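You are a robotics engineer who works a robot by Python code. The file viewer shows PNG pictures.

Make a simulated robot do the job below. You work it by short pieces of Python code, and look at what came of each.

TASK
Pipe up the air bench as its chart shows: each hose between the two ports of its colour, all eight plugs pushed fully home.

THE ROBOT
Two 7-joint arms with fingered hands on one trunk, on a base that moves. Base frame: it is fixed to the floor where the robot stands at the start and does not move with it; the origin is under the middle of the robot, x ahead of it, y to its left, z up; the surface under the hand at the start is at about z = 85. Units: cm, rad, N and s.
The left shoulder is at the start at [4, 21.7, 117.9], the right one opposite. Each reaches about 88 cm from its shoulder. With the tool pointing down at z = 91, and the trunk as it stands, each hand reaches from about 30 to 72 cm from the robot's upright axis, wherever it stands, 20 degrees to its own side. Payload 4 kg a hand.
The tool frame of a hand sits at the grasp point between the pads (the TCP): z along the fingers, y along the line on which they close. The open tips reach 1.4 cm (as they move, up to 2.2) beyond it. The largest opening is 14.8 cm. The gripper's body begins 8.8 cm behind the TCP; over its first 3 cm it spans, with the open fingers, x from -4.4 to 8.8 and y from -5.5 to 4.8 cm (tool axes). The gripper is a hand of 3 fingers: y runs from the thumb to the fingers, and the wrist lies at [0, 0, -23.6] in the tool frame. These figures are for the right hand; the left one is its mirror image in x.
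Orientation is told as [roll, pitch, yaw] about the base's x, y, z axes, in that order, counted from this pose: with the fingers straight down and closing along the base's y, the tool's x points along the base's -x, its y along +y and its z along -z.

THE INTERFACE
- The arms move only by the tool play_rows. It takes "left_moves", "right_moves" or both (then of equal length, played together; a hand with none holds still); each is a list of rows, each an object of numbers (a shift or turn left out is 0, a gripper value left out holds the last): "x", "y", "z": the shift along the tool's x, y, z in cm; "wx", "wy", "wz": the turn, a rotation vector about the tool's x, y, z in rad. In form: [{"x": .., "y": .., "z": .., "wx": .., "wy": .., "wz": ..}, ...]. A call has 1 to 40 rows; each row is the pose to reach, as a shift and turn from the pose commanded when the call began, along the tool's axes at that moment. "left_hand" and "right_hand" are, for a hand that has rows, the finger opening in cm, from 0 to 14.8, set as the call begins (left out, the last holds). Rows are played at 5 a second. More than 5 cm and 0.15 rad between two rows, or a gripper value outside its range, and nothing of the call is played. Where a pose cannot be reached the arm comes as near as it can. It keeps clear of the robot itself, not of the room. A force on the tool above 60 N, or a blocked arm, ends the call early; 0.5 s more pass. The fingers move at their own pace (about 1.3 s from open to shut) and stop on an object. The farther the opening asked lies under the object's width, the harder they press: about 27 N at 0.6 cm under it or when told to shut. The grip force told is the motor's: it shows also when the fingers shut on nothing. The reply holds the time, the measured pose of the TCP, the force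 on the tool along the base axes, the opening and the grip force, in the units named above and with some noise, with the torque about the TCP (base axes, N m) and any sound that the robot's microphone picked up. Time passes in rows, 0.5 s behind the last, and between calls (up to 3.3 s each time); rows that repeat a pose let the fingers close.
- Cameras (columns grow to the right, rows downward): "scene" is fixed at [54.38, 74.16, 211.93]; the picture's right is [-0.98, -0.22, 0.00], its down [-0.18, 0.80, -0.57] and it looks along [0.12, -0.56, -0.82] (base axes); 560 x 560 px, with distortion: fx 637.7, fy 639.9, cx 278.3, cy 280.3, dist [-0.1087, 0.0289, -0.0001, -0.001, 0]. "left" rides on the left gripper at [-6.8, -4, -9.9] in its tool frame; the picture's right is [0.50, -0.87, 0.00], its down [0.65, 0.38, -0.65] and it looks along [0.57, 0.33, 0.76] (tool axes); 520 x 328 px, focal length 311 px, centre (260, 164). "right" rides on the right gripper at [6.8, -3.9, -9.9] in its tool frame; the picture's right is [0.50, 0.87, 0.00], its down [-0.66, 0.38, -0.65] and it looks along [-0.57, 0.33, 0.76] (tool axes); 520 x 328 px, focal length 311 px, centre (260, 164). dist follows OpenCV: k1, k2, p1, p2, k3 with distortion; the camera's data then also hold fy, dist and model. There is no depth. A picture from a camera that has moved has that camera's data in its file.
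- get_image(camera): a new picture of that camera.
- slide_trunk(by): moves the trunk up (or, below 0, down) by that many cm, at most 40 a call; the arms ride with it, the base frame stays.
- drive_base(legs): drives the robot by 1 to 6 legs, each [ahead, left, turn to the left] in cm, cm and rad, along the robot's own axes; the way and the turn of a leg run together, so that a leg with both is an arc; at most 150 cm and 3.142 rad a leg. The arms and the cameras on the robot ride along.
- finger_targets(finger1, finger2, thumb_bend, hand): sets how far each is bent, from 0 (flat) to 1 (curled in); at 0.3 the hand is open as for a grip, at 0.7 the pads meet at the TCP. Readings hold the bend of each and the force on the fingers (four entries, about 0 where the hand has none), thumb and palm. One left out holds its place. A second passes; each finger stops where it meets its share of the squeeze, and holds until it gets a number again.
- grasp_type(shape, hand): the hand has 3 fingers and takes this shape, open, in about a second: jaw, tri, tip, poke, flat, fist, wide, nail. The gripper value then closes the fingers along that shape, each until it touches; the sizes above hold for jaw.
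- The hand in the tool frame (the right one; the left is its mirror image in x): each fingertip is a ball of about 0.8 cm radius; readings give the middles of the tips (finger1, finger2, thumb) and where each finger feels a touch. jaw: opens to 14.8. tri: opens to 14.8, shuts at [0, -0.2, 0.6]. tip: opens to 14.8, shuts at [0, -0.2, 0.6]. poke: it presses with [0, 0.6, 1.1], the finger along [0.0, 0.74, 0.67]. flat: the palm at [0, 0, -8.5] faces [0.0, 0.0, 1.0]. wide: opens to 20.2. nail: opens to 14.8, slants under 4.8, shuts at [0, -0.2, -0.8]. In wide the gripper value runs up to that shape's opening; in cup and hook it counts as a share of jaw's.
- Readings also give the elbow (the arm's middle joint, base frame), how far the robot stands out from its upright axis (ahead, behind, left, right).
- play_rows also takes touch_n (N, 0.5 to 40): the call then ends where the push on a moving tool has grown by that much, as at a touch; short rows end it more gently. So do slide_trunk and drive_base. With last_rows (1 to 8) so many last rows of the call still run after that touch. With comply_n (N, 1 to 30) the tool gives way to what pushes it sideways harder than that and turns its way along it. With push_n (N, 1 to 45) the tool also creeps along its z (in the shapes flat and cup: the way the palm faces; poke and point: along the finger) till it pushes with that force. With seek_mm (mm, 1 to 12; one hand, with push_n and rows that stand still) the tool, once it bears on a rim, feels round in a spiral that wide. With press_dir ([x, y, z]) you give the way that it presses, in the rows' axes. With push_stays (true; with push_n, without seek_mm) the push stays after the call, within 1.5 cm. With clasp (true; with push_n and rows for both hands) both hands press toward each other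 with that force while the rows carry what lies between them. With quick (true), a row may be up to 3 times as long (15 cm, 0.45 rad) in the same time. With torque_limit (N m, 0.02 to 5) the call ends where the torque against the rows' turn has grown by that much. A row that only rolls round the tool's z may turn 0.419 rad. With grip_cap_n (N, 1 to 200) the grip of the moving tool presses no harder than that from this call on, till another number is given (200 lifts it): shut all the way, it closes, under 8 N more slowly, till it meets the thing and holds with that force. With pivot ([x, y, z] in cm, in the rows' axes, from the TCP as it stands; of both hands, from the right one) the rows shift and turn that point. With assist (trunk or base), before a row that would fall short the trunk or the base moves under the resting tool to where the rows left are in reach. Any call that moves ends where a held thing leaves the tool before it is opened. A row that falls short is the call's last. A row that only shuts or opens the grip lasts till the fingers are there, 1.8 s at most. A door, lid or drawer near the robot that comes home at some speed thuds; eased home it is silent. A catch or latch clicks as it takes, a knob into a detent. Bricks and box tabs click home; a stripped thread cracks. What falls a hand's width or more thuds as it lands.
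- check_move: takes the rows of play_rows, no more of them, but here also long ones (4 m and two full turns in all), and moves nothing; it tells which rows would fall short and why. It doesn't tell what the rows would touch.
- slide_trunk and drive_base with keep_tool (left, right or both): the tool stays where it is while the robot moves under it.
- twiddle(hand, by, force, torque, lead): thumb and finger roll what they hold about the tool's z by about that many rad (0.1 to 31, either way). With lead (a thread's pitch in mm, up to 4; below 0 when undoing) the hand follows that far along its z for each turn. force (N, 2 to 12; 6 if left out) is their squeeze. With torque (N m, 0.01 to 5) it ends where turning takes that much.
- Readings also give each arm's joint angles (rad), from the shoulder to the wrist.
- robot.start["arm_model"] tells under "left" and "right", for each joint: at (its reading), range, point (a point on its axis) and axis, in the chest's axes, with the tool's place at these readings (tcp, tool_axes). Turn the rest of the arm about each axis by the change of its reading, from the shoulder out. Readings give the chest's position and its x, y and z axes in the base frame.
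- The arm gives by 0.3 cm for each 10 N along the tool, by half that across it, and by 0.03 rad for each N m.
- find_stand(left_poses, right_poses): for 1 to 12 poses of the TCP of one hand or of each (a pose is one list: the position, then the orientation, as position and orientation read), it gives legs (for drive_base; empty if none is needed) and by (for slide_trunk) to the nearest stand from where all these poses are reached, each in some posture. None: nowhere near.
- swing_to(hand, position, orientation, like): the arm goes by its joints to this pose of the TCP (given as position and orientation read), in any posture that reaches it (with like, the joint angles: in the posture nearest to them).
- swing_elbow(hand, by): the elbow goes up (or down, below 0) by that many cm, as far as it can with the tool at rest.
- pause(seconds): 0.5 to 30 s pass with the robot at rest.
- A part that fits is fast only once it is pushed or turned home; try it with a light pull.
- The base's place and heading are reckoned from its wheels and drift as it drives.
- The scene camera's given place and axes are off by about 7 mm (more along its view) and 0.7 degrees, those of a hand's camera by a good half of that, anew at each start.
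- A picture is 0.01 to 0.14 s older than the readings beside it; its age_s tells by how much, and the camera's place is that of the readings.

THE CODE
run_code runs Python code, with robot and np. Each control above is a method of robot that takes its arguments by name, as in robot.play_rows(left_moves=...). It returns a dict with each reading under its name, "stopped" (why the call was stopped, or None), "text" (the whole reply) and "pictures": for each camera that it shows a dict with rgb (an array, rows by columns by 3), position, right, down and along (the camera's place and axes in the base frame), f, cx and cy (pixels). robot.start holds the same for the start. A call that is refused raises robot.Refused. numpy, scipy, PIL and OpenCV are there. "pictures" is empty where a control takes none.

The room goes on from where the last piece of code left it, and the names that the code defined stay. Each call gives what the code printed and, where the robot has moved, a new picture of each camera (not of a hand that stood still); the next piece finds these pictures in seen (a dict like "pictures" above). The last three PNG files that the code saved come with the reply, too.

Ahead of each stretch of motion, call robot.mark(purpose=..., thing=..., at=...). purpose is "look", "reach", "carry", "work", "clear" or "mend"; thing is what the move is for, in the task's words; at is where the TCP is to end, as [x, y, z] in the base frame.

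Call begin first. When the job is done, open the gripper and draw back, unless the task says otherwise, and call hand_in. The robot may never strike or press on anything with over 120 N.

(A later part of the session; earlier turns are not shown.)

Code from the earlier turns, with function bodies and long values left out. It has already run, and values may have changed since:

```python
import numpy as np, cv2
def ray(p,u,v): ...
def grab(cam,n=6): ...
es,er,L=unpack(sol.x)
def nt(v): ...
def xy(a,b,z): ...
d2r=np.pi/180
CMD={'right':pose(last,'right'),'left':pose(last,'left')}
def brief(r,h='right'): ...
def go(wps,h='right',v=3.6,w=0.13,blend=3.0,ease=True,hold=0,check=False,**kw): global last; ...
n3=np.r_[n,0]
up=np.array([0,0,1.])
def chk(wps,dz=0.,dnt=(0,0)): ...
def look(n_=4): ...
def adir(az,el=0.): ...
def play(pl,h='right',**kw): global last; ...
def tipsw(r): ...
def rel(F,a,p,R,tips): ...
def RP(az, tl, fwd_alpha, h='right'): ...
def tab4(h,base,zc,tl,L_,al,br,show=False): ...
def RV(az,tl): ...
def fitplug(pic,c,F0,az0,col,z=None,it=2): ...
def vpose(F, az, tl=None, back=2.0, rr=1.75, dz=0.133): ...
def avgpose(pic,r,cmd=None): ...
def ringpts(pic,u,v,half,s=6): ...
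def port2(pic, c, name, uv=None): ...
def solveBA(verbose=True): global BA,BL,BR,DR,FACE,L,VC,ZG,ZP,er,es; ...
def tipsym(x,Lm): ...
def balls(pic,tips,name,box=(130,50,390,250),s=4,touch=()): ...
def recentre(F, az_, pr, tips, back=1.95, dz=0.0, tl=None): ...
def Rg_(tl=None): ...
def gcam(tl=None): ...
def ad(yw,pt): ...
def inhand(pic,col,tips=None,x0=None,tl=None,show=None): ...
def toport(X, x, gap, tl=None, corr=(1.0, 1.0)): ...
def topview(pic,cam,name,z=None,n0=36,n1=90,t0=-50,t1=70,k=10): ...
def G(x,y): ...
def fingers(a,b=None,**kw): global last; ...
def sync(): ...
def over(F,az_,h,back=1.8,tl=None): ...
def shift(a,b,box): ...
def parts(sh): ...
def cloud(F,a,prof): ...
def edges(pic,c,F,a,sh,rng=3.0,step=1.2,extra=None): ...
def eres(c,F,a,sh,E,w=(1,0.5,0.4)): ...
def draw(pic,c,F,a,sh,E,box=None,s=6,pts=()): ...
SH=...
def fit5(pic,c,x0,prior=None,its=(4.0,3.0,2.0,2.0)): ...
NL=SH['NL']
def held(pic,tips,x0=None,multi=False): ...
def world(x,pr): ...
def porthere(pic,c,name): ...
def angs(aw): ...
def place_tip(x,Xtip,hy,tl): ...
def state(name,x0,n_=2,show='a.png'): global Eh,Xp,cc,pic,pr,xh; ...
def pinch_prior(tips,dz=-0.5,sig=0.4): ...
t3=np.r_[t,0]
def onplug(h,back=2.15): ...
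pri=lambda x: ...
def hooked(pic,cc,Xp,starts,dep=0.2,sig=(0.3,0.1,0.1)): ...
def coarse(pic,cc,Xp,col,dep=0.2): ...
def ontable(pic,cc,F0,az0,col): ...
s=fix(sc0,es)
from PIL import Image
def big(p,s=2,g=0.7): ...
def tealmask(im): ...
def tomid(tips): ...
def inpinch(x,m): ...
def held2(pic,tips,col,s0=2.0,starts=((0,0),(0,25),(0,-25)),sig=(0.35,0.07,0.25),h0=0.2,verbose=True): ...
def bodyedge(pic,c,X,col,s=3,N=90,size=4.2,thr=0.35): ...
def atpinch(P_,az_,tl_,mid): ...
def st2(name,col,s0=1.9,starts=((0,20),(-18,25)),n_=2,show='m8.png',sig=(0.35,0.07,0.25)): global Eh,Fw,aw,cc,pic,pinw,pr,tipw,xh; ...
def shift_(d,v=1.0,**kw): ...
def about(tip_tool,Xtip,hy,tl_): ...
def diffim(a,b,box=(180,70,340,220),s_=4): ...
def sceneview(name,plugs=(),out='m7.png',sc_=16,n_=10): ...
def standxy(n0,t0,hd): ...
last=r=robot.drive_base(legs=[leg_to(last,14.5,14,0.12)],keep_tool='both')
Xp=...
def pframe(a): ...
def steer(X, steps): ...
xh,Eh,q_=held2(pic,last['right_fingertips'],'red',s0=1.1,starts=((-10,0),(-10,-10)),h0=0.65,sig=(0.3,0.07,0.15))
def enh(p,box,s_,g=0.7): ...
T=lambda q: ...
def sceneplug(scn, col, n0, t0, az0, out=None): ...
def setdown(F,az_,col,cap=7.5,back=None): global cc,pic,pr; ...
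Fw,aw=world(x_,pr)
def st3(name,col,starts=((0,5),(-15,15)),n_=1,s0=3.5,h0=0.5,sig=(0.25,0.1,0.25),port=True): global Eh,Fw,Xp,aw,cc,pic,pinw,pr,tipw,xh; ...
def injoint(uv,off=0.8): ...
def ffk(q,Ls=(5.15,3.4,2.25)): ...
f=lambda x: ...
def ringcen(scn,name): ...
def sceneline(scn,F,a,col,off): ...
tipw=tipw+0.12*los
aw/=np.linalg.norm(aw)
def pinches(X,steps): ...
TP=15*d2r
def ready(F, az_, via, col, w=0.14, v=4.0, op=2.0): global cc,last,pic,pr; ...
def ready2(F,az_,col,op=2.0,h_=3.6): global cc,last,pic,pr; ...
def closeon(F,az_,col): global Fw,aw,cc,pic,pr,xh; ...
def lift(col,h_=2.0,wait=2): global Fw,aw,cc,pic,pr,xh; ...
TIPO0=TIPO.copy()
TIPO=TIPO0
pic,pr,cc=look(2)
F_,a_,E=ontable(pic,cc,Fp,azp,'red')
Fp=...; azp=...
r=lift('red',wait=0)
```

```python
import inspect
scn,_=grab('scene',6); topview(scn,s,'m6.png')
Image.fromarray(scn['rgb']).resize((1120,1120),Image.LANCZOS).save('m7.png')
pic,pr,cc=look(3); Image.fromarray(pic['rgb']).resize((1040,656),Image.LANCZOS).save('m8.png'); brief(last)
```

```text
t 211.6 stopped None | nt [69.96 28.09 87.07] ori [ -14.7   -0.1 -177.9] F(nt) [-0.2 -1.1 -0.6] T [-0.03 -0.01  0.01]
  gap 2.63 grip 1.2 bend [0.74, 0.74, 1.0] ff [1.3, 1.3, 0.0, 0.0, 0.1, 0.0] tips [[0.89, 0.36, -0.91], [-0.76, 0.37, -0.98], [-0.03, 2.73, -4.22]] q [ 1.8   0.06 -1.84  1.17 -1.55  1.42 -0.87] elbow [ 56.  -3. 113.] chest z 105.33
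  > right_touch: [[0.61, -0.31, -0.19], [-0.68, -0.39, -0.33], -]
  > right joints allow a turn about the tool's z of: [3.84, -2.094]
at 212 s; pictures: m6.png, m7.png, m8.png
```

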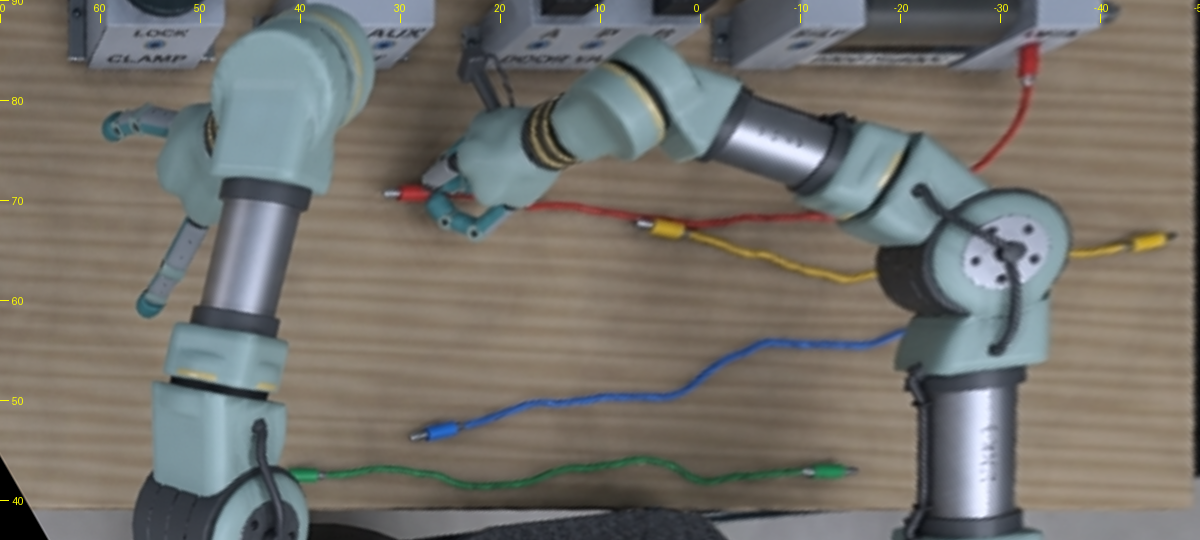

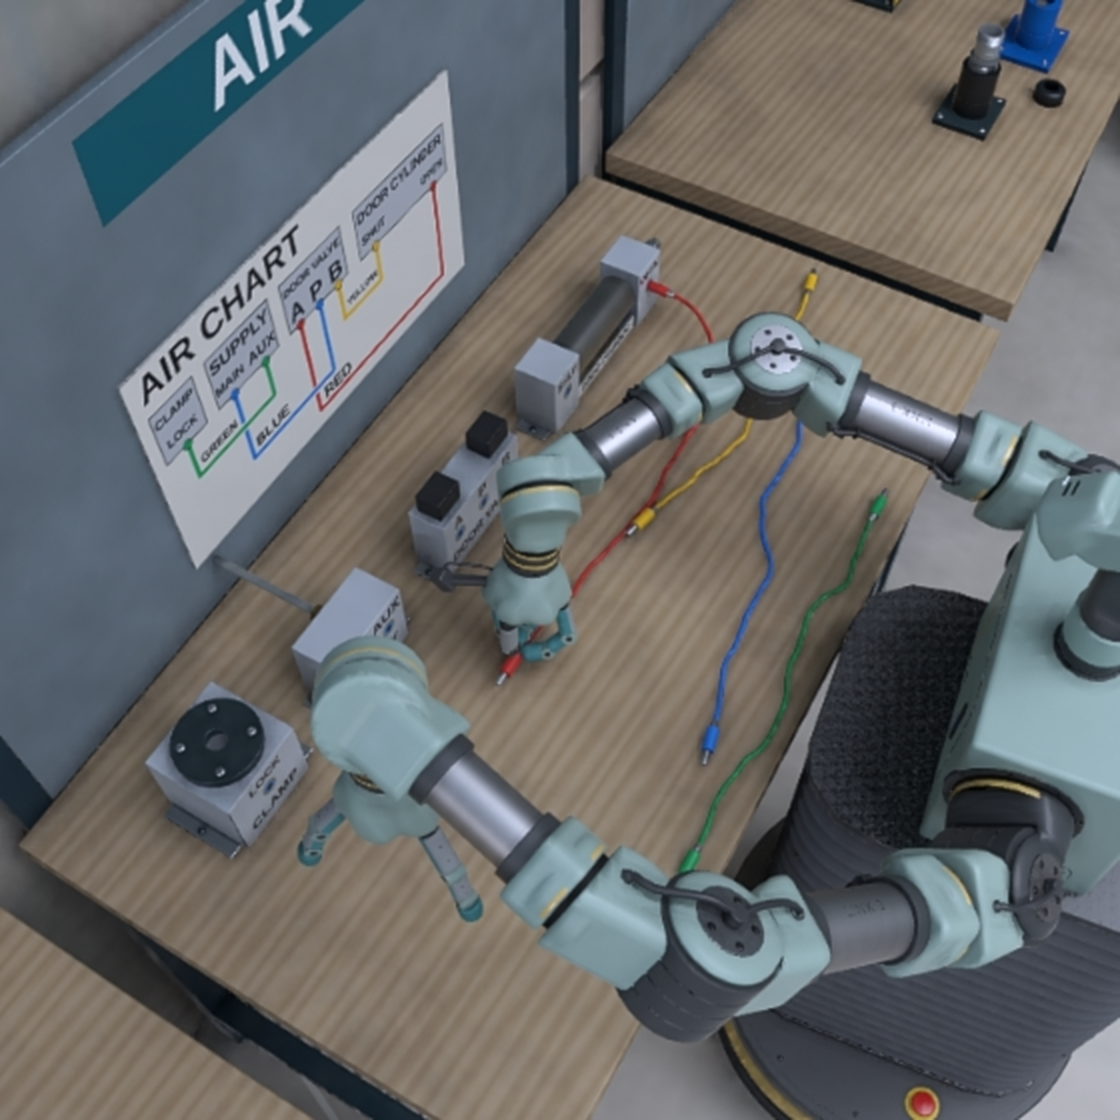

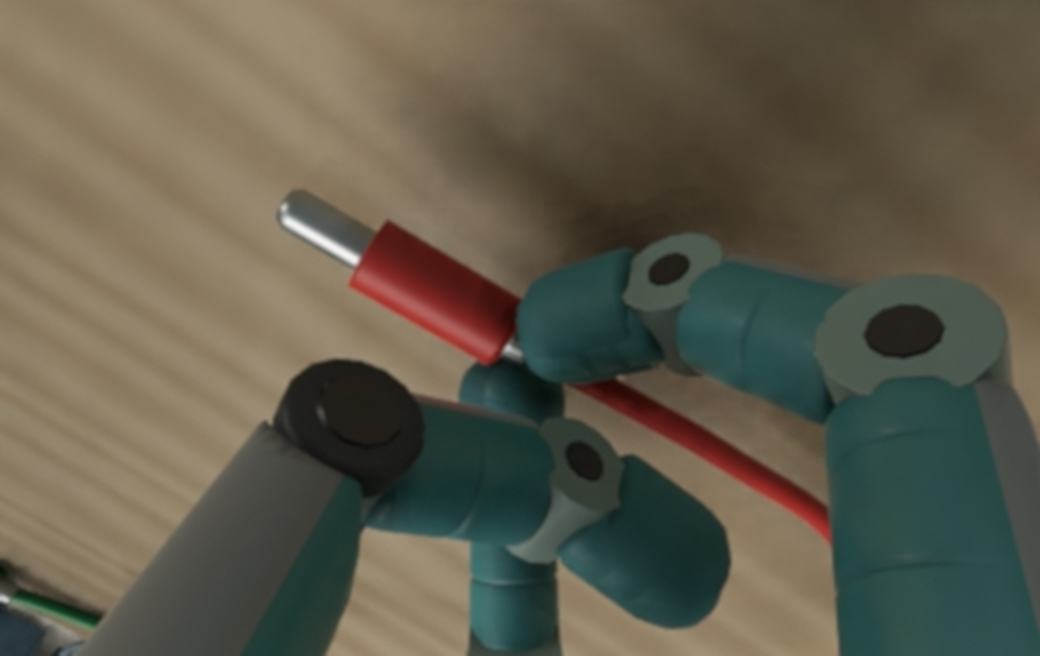

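```python
mid=np.mean(np.array(last['right_fingertips'])[:2],0); CMD['right']=(pr[0],CMD['right'][1])
robot.mark(purpose='carry',thing='red hose plug to VALVE A',at=list(np.round(atpinch((77.0,18.91,90.9),0,14,mid)[0],1)))
W=[atpinch((70.8,25.5,89.6),76,15,mid),atpinch((73.3,20.3,90.9),26,14,mid),atpinch((77.0,18.91,90.9),0,14,mid)]
print(chk(W))
r=go(W,w=0.125,blend=1.5)
st3('A','red',starts=((0,16),(-10,16)),h0=0.5,s0=3.6,n_=3)
```

```text
every row is in reach
t 215.3 stopped stopped in row 15 (right hand): the held thing left the tool; the commanded pose is now the measured one | nt [77.44 19.05 90.2 ] ori [-13.8  -0.2  91.3] F(nt) [ 0.1  0.  -0.4] T [-0.03  0.01  0.04]
  gap 2.95 grip 1.3 bend [0.74, 0.74, 1.0] ff [0.0, 2.6, 0.0, 0.1, 0.0, 0.0] tips [[0.71, 0.23, -0.56], [-0.88, 0.34, -0.91], [-0.03, 2.73, -4.22]] q [ 1.92  0.1  -1.98  1.16 -1.75  1.51  0.65] elbow [ 55.  -4. 117.] chest z 105.33
  > right_touch: [-, [-0.61, -0.31, -0.19], -]
  > right joints allow a turn about the tool's z of: [2.443, -3.491]
  > stopped in row 15 (right hand): the held thing left the tool; the commanded pose is now the measured one
 costs [(np.float64(13.7), [20.0, 30.0]), (np.float64(464.1), [7.0, 18.0])] 
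 body: tip [3.94 1.64 2.46] [19.6 30.2] [3.62 0.06 0.72] 
 edge: tip [3.88 1.52 2.66] [18.1 33.2] pinch s,l,h [3.61 0.04 0.78] cost 9.7 sec 1.17
A seen [83.18 19.01 90.41] map [83.3  18.91 90.39] ring 0.8
tip-hole (n,t,z) [-1.28  1.63  1.22] plug yaw,pitch [17.1 17.8] pinch-hole [-6.17  0.09  0.39]
at 215 s; pictures: scene, right, m8.png, m7.png
```

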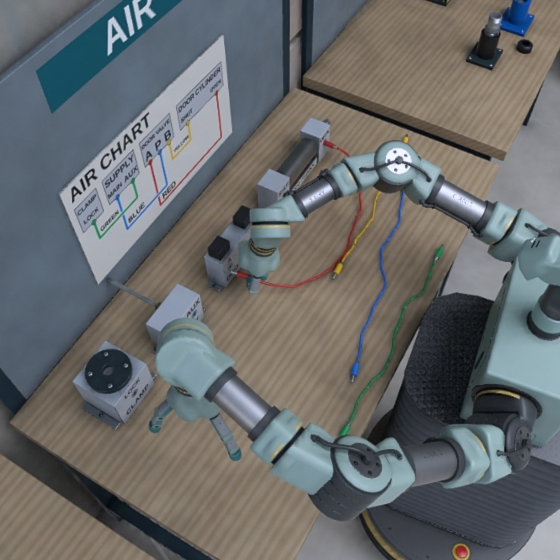

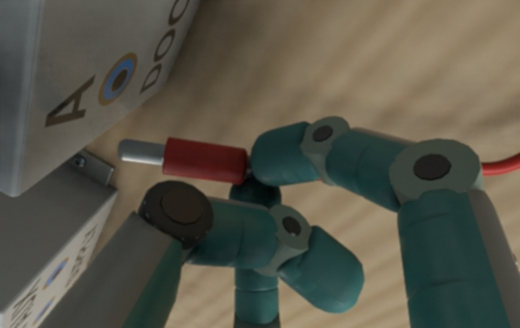

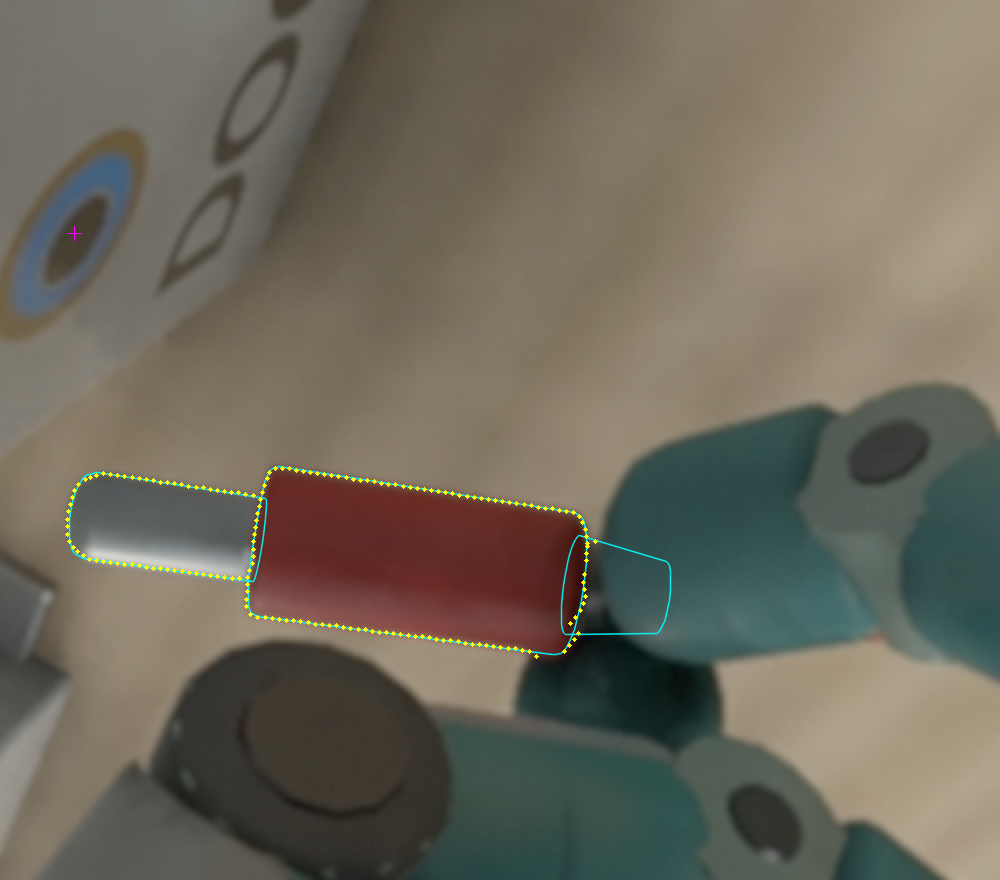

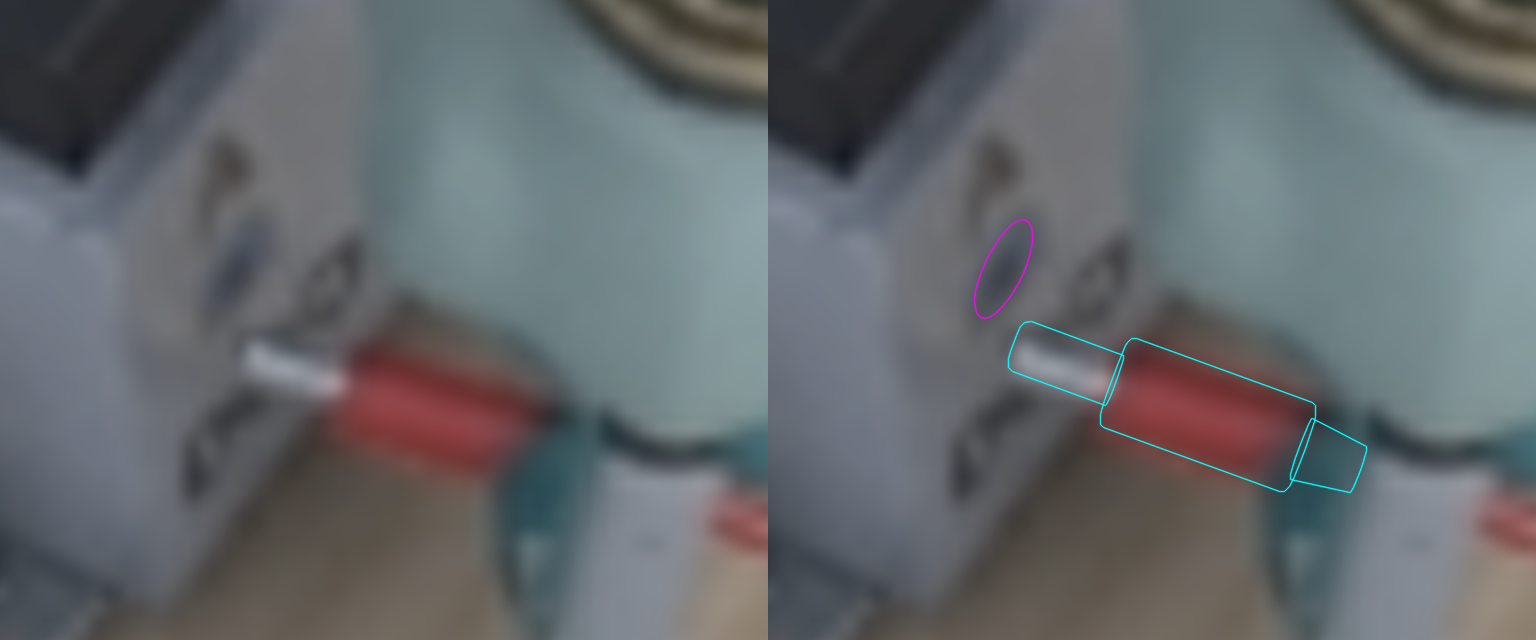

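```python
XA=Xp.copy(); print(nt(XA))
W=steer(XA,[(-1.15,1.3,0.98,16,16.5,-1,12.5),(-0.9,0.75,0.56,14.5,14.2,-2.7,10.3),(-0.65,0.25,0.18,12.8,12,-4.3,8),(-0.5,0,0,12,11,-5,7)])
r=play(W)
st3('A','red',starts=((18,33),),h0=0.75,s0=3.6,n_=3)
```

```text
[83.184 19.01  90.407]
t 216.7 stopped None | nt [78.03 18.01 89.5 ] ori [-6.9 -0.1 85.3] F(nt) [-0.4 -0.7  0.8] T [ 0.05 -0.03  0.02]
  gap 2.97 grip 1.2 bend [0.74, 0.74, 1.0] ff [0.1, 2.3, 0.1, 0.0, 0.0, 0.1] tips [[0.71, 0.23, -0.56], [-0.88, 0.34, -0.91], [-0.03, 2.73, -4.22]] q [ 1.89  0.06 -2.    0.96 -1.67  1.63  0.53] elbow [ 56.  -2. 115.] chest z 105.33
  > right_touch: [-, [-0.58, -0.33, -0.15], -]
  > right joints allow a turn about the tool's z of: [2.443, -3.491]
 costs [(np.float64(38.3), [27.0, 16.0])] 
 body: tip [4.06 2.18 1.66] [27.2 16.4] [3.71 0.27 0.32] 
 edge: tip [3.93 1.66 2.49] [19.9 30.5] pinch s,l,h [3.63 0.06 0.73] cost 22.4 sec 1.1
A seen [ 80.35  15.28 100.33] map [83.3  18.91 90.39] ring 58.76
tip-hole (n,t,z) [  2.39   4.   -10.13] plug yaw,pitch [12.6  8.7] pinch-hole [ -2.69   2.83 -10.19]
at 217 s; pictures: scene, right, m8.png, m7.png
```

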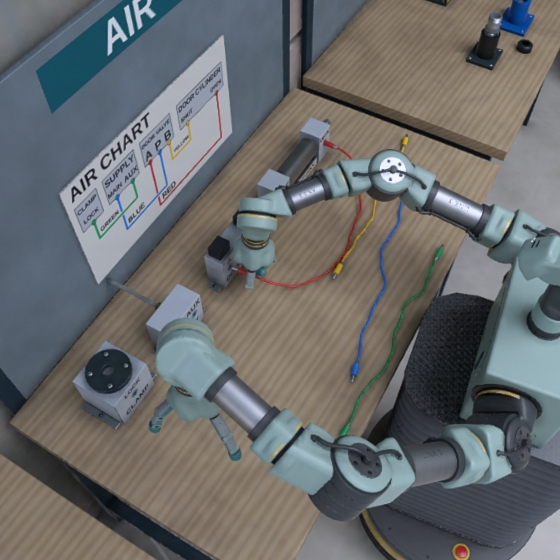

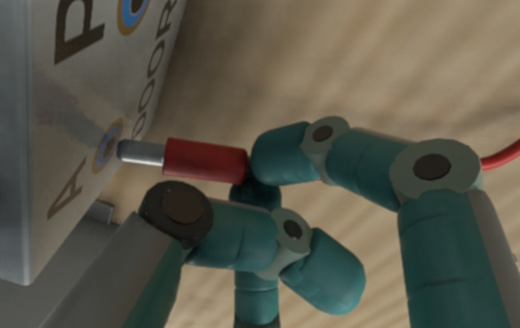

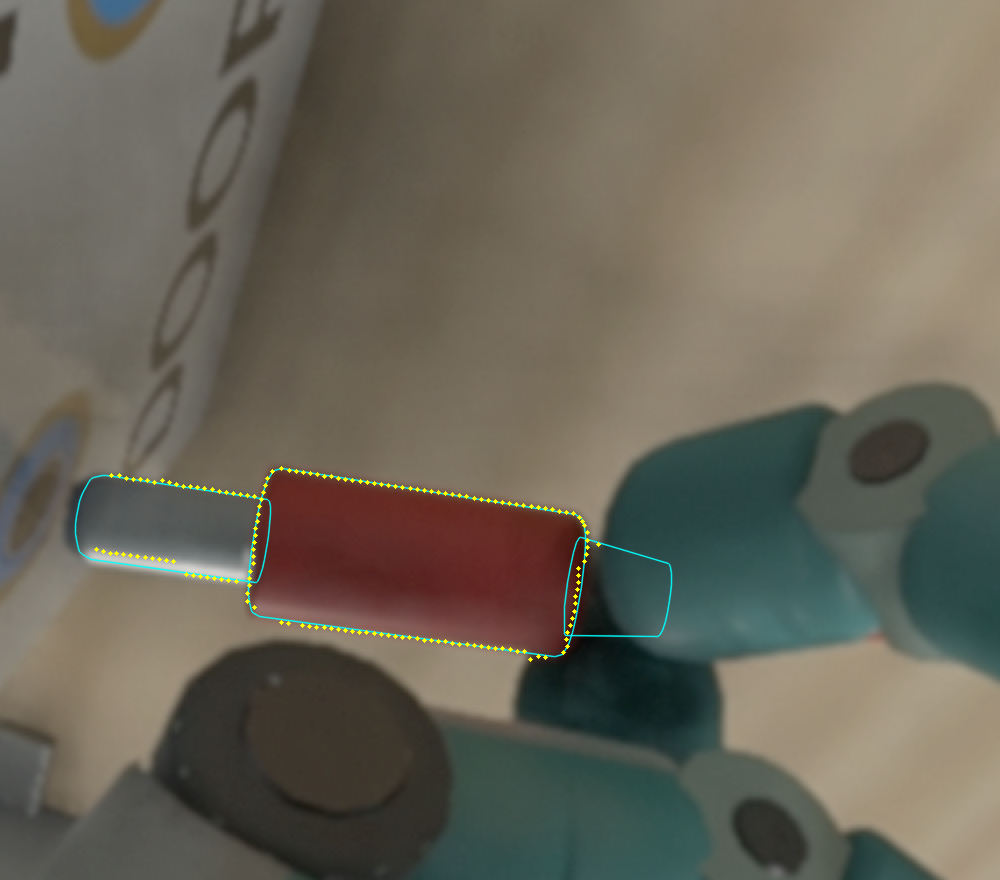

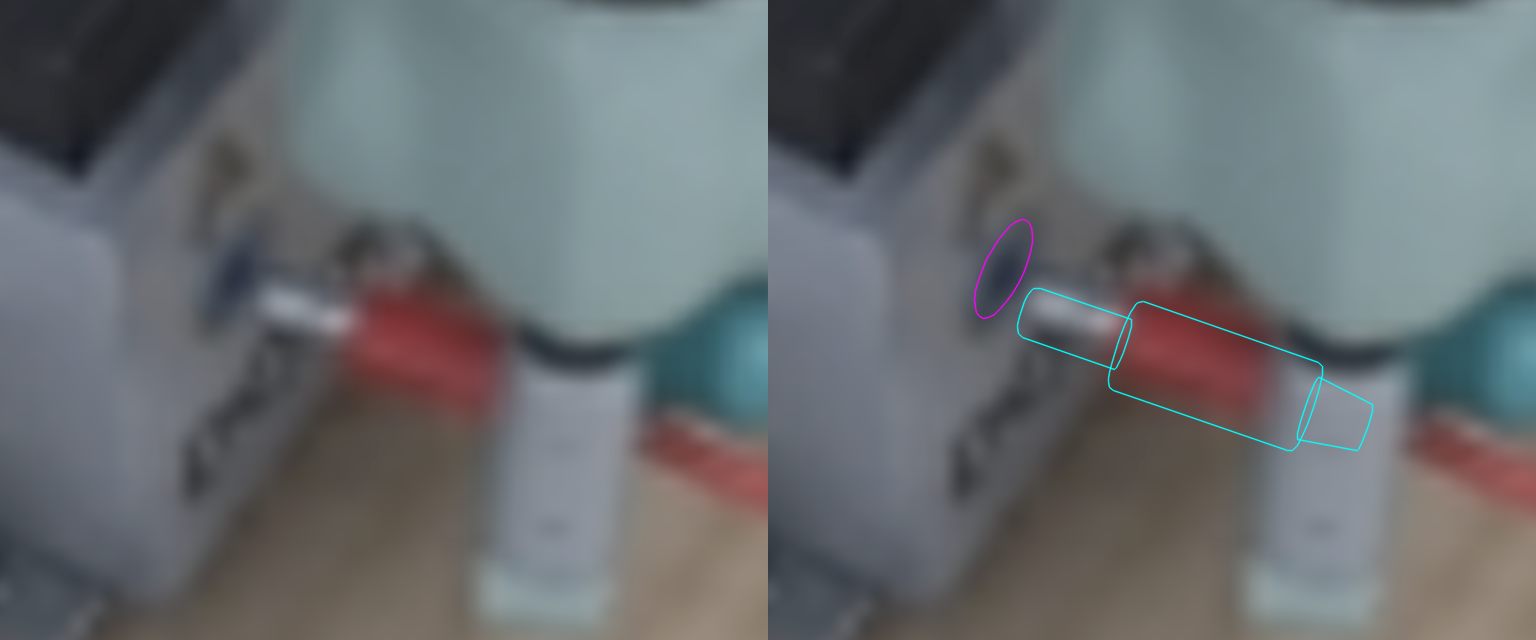

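```python
def usefit(x,X,name):
    global xh,Fw,aw,tipw,pinw
    xh=np.array(x); Fw,aw=world(xh,pr); tipw=Fw+NL*aw; pinw=pr[0]+pr[1]@np.mean(np.array(last['right_fingertips'])[:2],0)
    print('tip-hole',nt(tipw-X).round(2),'yaw,pitch',angs(aw).round(1),'pinch-hole',nt(pinw-X).round(2))
    draw(pic,cc,Fw,aw,SH,None,pts=[X]+[X+0.8*(np.cos(a_)*t3+np.sin(a_)*up) for a_ in np.linspace(0,6.28,9)],box=(70,90,270,220),s=5).save('m8.png'); sceneview(name,[(Fw,aw)],n_=6)
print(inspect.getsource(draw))
a_=ad(18.1*d2r,33.2*d2r); x0=[*(np.array([3.88,1.52,2.66])-NL*a_),18.1*d2r,33.2*d2r]
usefit(x0,XA,'A')
```

```text
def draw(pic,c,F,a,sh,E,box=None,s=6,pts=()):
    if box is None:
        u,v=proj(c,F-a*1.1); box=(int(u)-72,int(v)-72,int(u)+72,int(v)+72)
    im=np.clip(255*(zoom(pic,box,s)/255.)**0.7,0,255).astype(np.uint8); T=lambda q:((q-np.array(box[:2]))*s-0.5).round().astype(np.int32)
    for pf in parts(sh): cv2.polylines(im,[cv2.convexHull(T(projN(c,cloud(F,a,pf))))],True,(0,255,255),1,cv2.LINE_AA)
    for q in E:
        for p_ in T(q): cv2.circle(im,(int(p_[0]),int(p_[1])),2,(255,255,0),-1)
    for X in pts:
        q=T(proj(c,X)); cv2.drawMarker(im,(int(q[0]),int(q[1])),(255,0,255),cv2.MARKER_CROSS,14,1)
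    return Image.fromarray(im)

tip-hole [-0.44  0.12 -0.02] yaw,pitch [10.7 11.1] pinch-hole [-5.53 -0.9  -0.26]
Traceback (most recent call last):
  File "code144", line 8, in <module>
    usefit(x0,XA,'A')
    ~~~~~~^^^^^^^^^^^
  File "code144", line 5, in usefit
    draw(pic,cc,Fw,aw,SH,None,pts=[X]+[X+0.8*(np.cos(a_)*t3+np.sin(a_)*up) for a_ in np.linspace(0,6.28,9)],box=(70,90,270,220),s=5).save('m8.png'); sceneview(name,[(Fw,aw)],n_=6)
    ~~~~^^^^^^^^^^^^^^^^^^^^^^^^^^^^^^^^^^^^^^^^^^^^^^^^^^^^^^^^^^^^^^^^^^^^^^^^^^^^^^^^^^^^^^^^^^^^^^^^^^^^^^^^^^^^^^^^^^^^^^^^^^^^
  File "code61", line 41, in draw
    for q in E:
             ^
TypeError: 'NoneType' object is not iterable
at 217 s; pictures: none, as the robot has not moved
```

```python
def usefit(x,X,name):
    global xh,Fw,aw,tipw,pinw
    xh=np.array(x); Fw,aw=world(xh,pr); tipw=Fw+NL*aw; pinw=pr[0]+pr[1]@np.mean(np.array(last['right_fingertips'])[:2],0)
    print('tip-hole',nt(tipw-X).round(2),'yaw,pitch',angs(aw).round(1),'pinch-hole',nt(pinw-X).round(2))
    draw(pic,cc,Fw,aw,SH,[],pts=[X]+[X+0.8*(np.cos(a_)*t3+np.sin(a_)*up) for a_ in np.linspace(0,6.28,9)],box=(70,90,270,220),s=5).save('m8.png'); sceneview(name,[(Fw,aw)],n_=6)
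usefit(x0,XA,'A')
```

```text
tip-hole [-0.44  0.12 -0.02] yaw,pitch [10.7 11.1] pinch-hole [-5.53 -0.9  -0.26]
at 217 s; pictures: m8.png, m7.png
```

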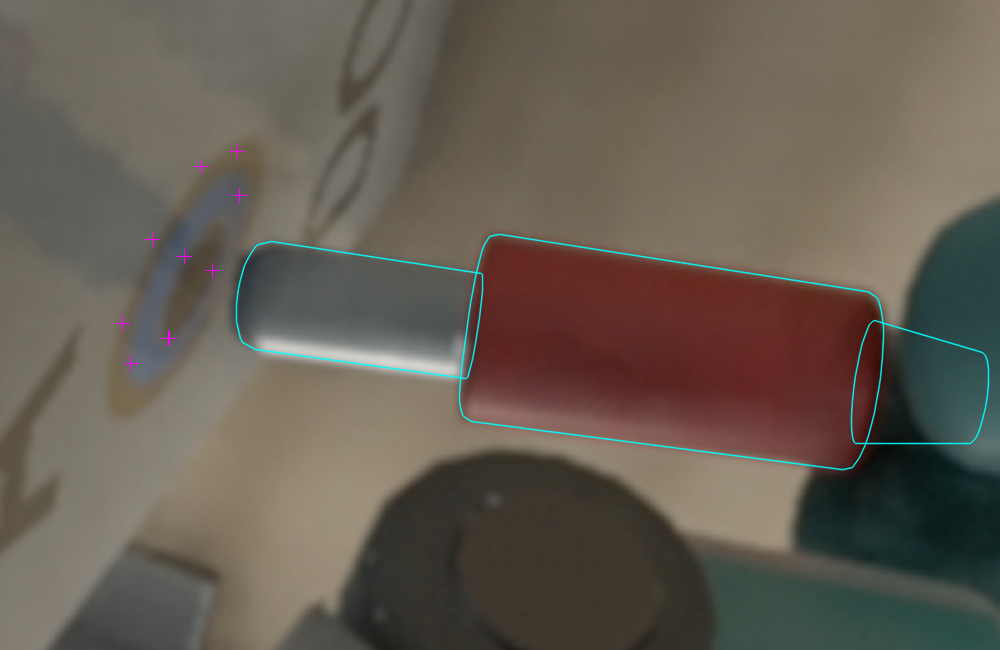

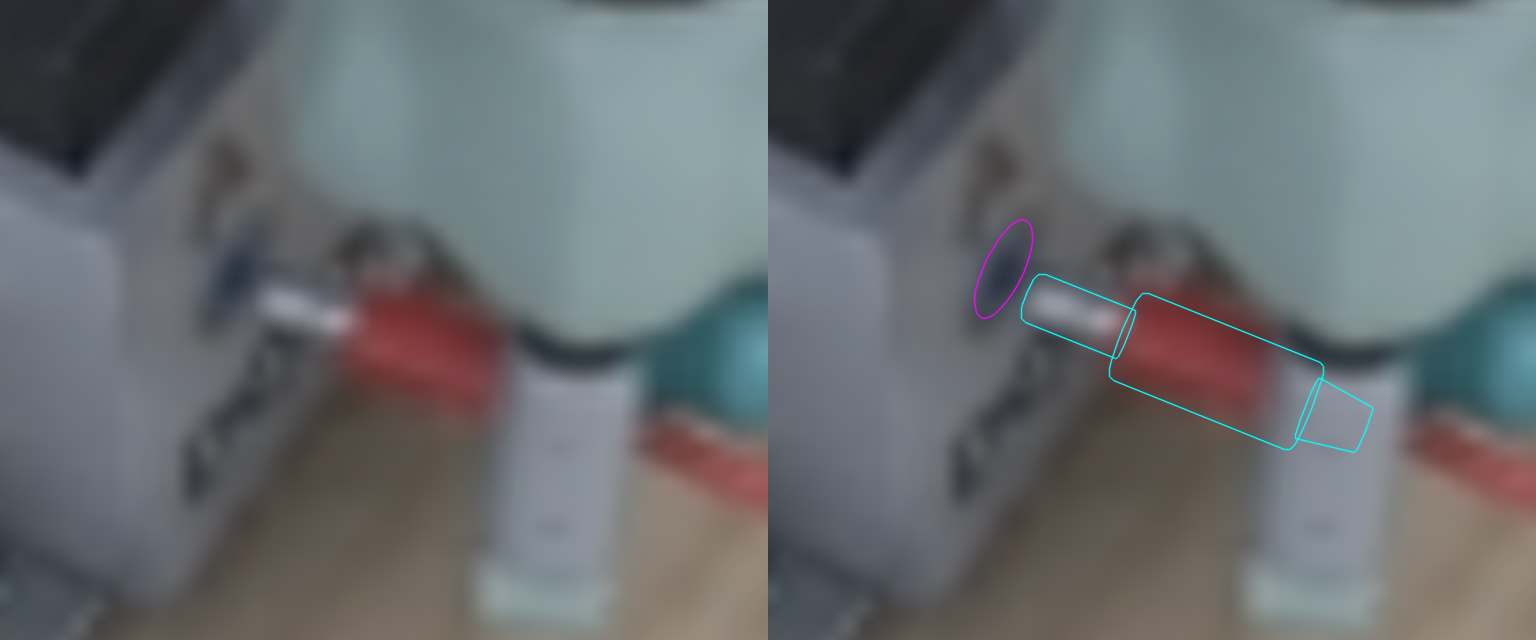

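```python
o,d=ray(cc,107.1,145.4); X2=o+d*((XA-o)@d); print(nt(X2).round(2),nt(tipw-X2).round(2))
X=(X2*0.7+XA*0.3)
robot.mark(purpose='work',thing='red hose plug into VALVE A',at=list(np.round(atpinch((80.4,19.0,90.7),0,27,mid)[0],1)))
W=steer(X,[(-0.3,-0.01,-0.02,10.7,11.1,-5,7),(-0.12,-0.02,-0.02,10.7,11.1,-5,7),(0.05,0,0,10.7,11.1,-5,7),(0.2,0.02,0.02,10.5,11.1,-5,7.5),(0.32,0.04,0.04,10,10.5,-5,8)])
r=play(W,touch_n=4)
st3('A','red',starts=((18,33),),h0=0.75,s0=3.6,n_=3,port=False)
```

```text
[83.12 19.11 90.48] [-0.38  0.02 -0.1 ]
t 218.3 stopped None | nt [78.74 17.86 89.69] ori [-7.8 -0.1 85.3] F(nt) [-0.9  0.1  0. ] T [-0.02 -0.02 -0.01]
  gap 3.0 grip 1.1 bend [0.74, 0.74, 1.0] ff [0.1, 2.6, 0.0, 0.0, 0.0, 0.0] tips [[0.71, 0.23, -0.56], [-0.88, 0.34, -0.91], [0.04, 2.72, -4.32]] q [ 1.88  0.05 -2.    0.94 -1.68  1.63  0.52] elbow [ 56.  -2. 115.] chest z 105.33
  > right_touch: [-, [-0.52, -0.28, -0.21], -]
  > right joints allow a turn about the tool's z of: [2.443, -3.491]
 costs [(np.float64(27.5), [15.0, 33.0])] 
 body: tip [3.93 1.31 2.63] [15.1 32.7] [ 3.59 -0.    0.75] 
 edge: tip [3.99 1.43 2.5 ] [16.5 31.1] pinch s,l,h [3.61 0.02 0.75] cost 13.3 sec 0.99
tip-hole (n,t,z) [0.12 0.06 0.15] plug yaw,pitch [9.7 9.7] pinch-hole [-4.99 -0.87  0.02]
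at 218 s; pictures: scene, right, m8.png, m7.png
```

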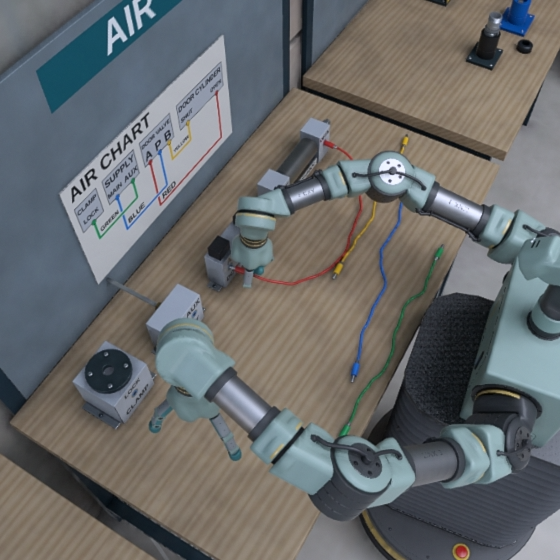

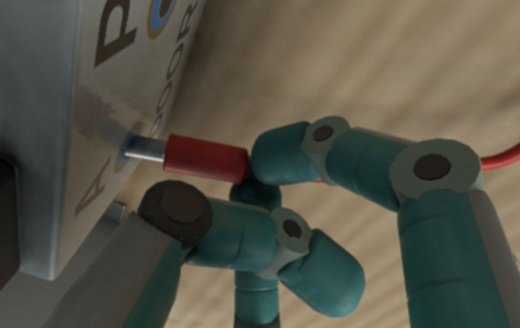

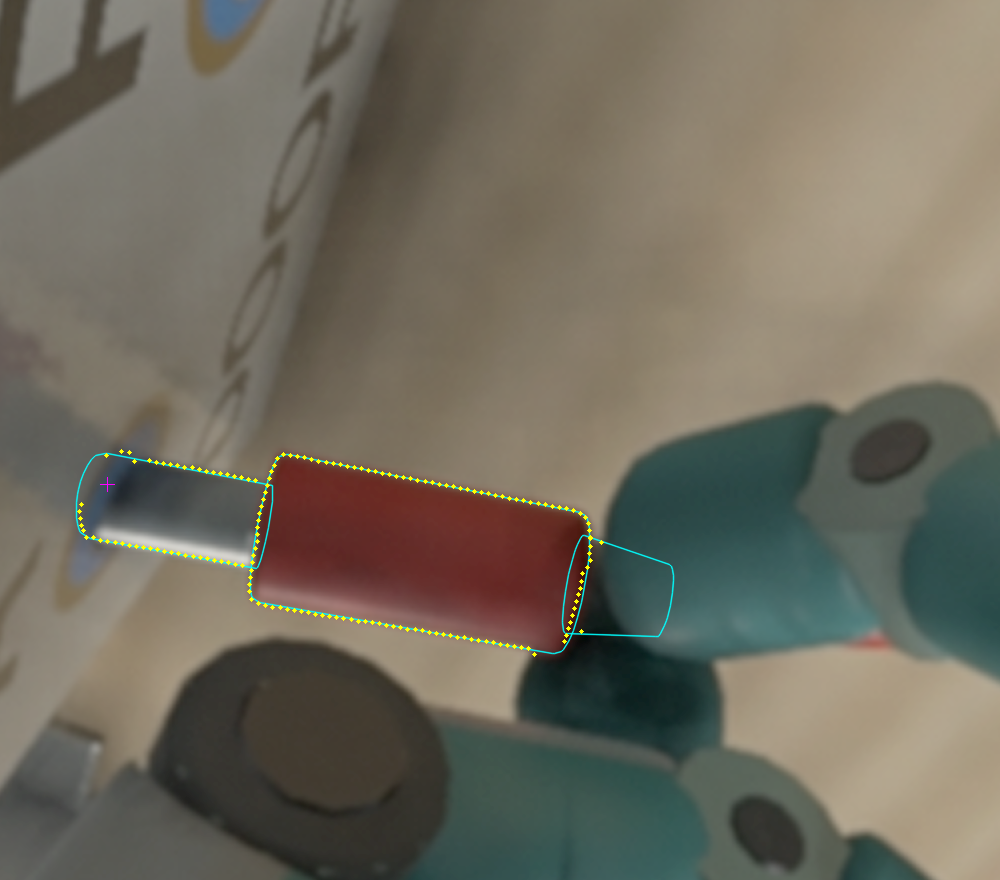

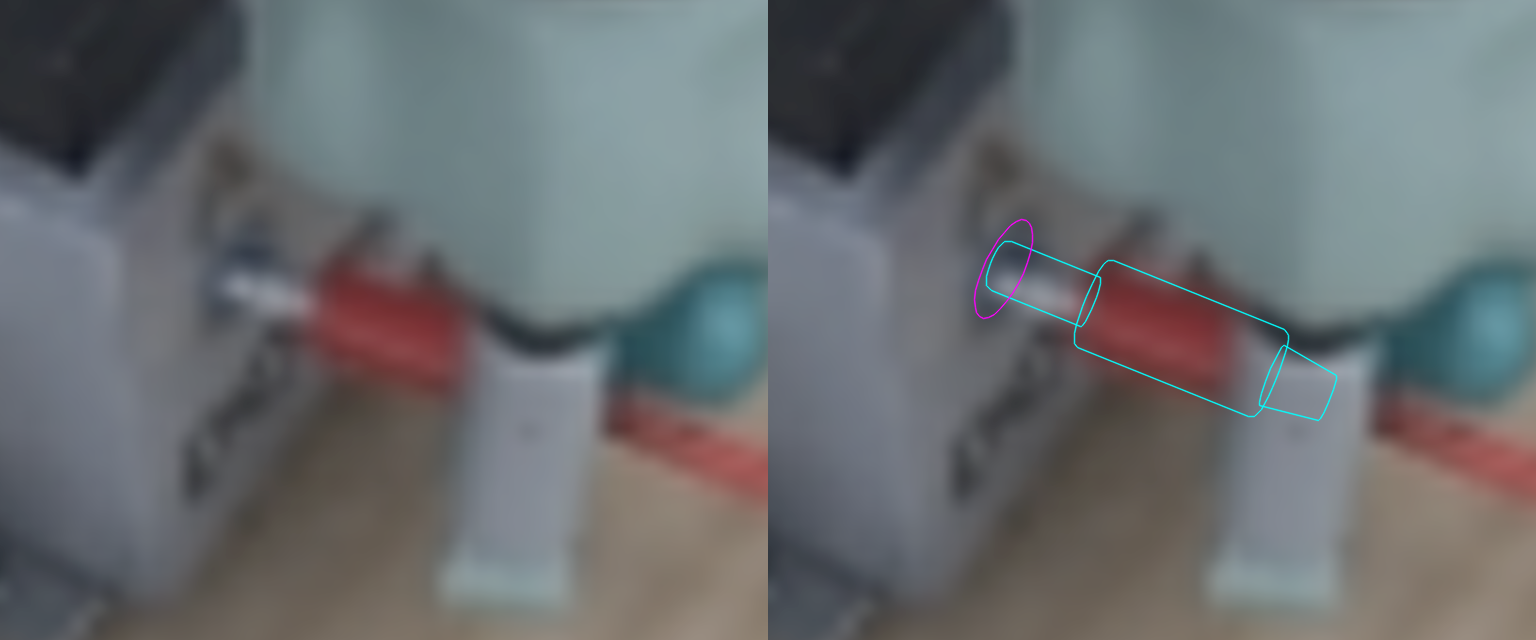

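```python
X=L['A']+xy(-0.12,0.08,0.08); print(nt(pinw-X).round(2))
W=pinches(X,[(-4.85,-0.8,0.03,-4.3,9.5),(-4.83,-0.55,0.18,-3,12),(-4.8,-0.28,0.33,-1.6,15),(-4.75,-0.08,0.43,-0.5,17.5),(-4.68,0,0.46,0,19)])
r=play(W,touch_n=5)
st3('A','red',starts=((5,15),(12,25)),h0=0.55,s0=3.6,n_=3,port=False)
```

```text
[-4.87 -0.95 -0.06]
t 220.1 stopped None | nt [78.79 18.9  90.25] ori [-19.   -0.5  90.2] F(nt) [-3.  -0.9 -1.4] T [0.01 0.03 0.  ]
  gap 2.89 grip 0.6 bend [0.74, 0.74, 1.0] ff [1.4, 0.1, 0.1, 0.0, 0.0, 0.1] tips [[0.81, 0.34, -0.53], [-0.88, 0.34, -0.91], [0.03, 2.87, -4.11]] q [ 1.93  0.11 -2.    1.2  -1.81  1.44  0.75] elbow [ 55.  -4. 117.] chest z 105.33
  > right_touch: [[0.57, -0.3, 0.09], -, -]
  > right joints allow a turn about the tool's z of: [2.269, -3.665]
 costs [(np.float64(18.2), [-2.0, 17.0]), (np.float64(18.2), [-2.0, 17.0])] 
 body: tip [4.54 0.07 1.12] [-1.8 16.5] [ 3.64 -0.19  0.84] 
 edge: tip [4.53 0.08 1.1 ] [-0.3 14.3] pinch s,l,h [ 3.65 -0.08  0.65] cost 9.3 sec 1.07
tip-hole (n,t,z) [0.2  0.09 0.04] plug yaw,pitch [-0.1  3.3] pinch-hole [-5.01  0.02  0.39]
at 220 s; pictures: scene, right, m8.png, m7.png
```

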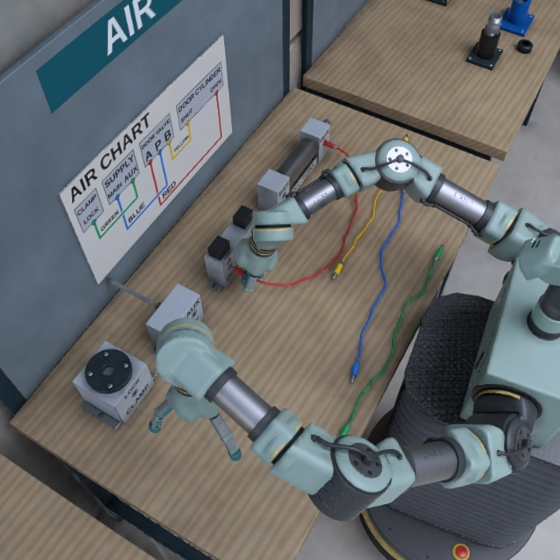

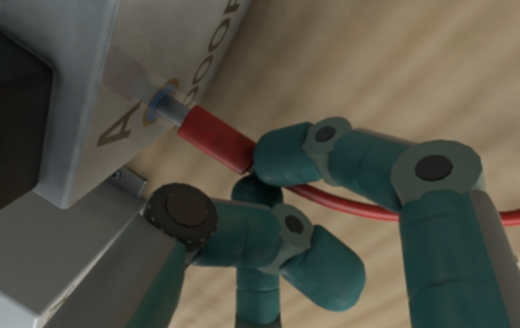

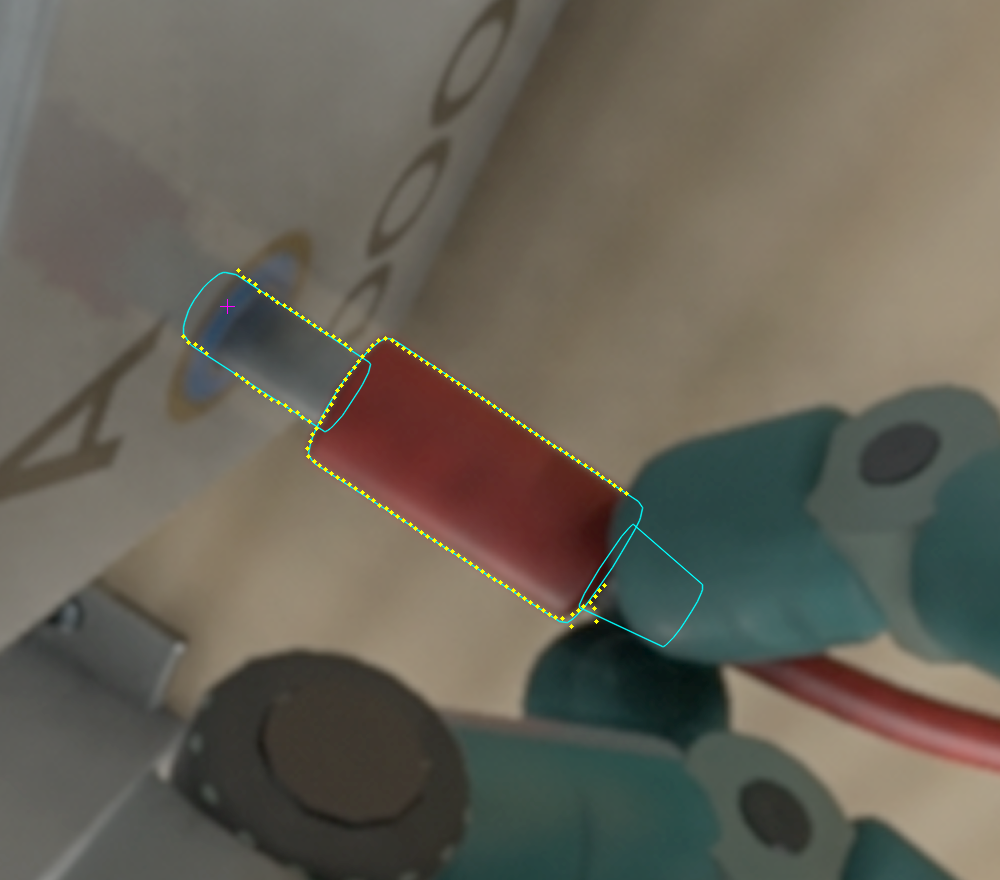

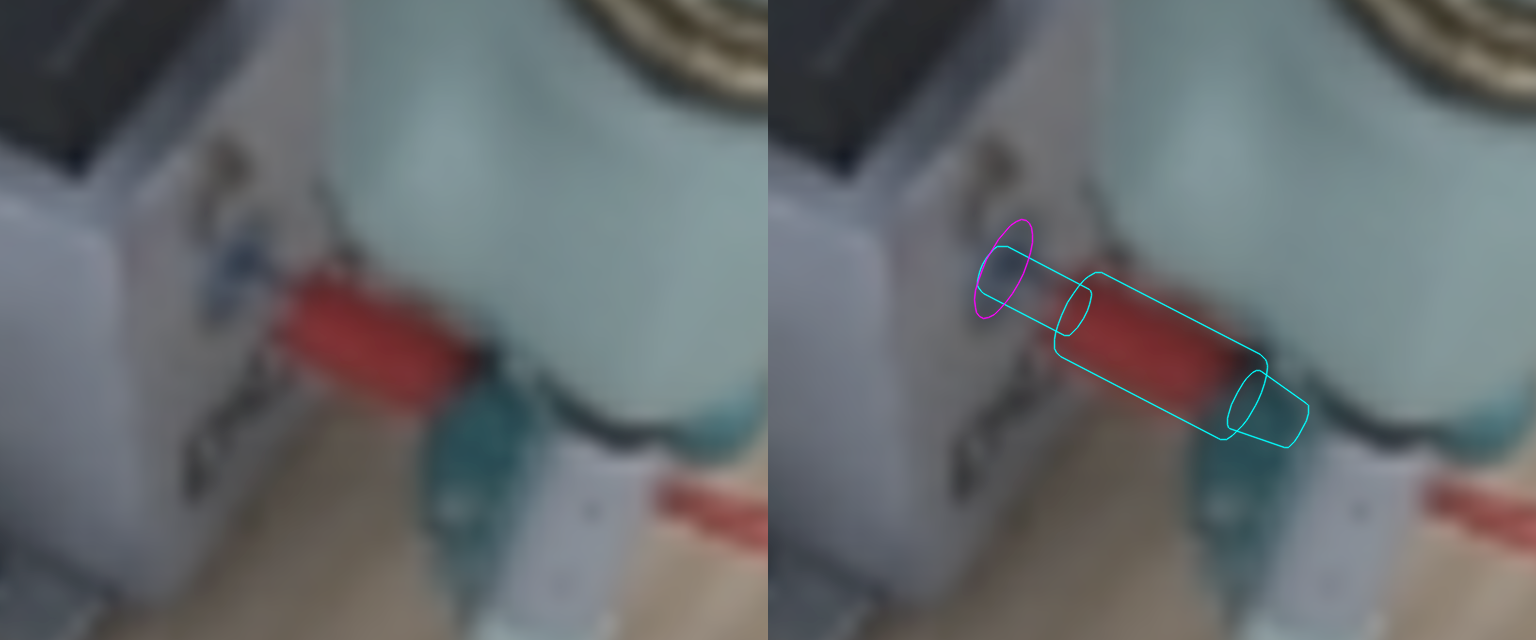

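```python
print(nt(pinw-X).round(2))
W=pinches(X,[(-4.75,-0.04,0.38,0,20.2),(-4.6,-0.02,0.4,0,21.4),(-4.45,0,0.4,0,22.6),(-4.3,0,0.4,0,23.8),(-4.15,0,0.4,0,25),(-4.0,0,0.4,0,26),(-3.85,0,0.4,0,26.7),(-3.7,0,0.41,0,27)])
r=play(W,touch_n=10)
st3('A','red',starts=((0,5),),h0=0.45,s0=3.6,n_=3,port=False)
```

```text
[-4.89 -0.06  0.31]
t 222.2 stopped None | nt [79.75 18.88 90.59] ori [-26.8  -0.5  90.3] F(nt) [-10.8  -1.2   0.5] T [-0.02  0.03 -0.04]
  gap 2.89 grip 4.5 bend [0.72, 0.73, 1.0] ff [4.8, 3.8, 0.0, 0.0, 0.0, 0.0] tips [[0.96, 0.66, -0.58], [-0.74, 0.81, -0.84], [0.0, 2.64, -4.18]] q [ 1.95  0.13 -2.02  1.31 -1.94  1.35  0.92] elbow [ 55.  -5. 118.] chest z 105.23
  > right_touch: [[0.6, 0.24, 0.34], [-0.65, 0.22, -0.03], -]
  > right joints allow a turn about the tool's z of: [2.443, -3.84]
 costs [(np.float64(12.8), [1.0, 5.0])] 
 body: tip [4.33 0.13 0.03] [0.8 4.9] [ 3.76 -0.17  0.67] 
 edge: tip [ 4.35  0.21 -0.14] [1.6 2.4] pinch s,l,h [ 3.8  -0.17  0.61] cost 7.5 sec 0.87
tip-hole (n,t,z) [ 0.82  0.21 -0.17] plug yaw,pitch [ 2.  -0.7] pinch-hole [-4.49 -0.15  0.52]
at 222 s; pictures: scene, right, m8.png, m7.png
```

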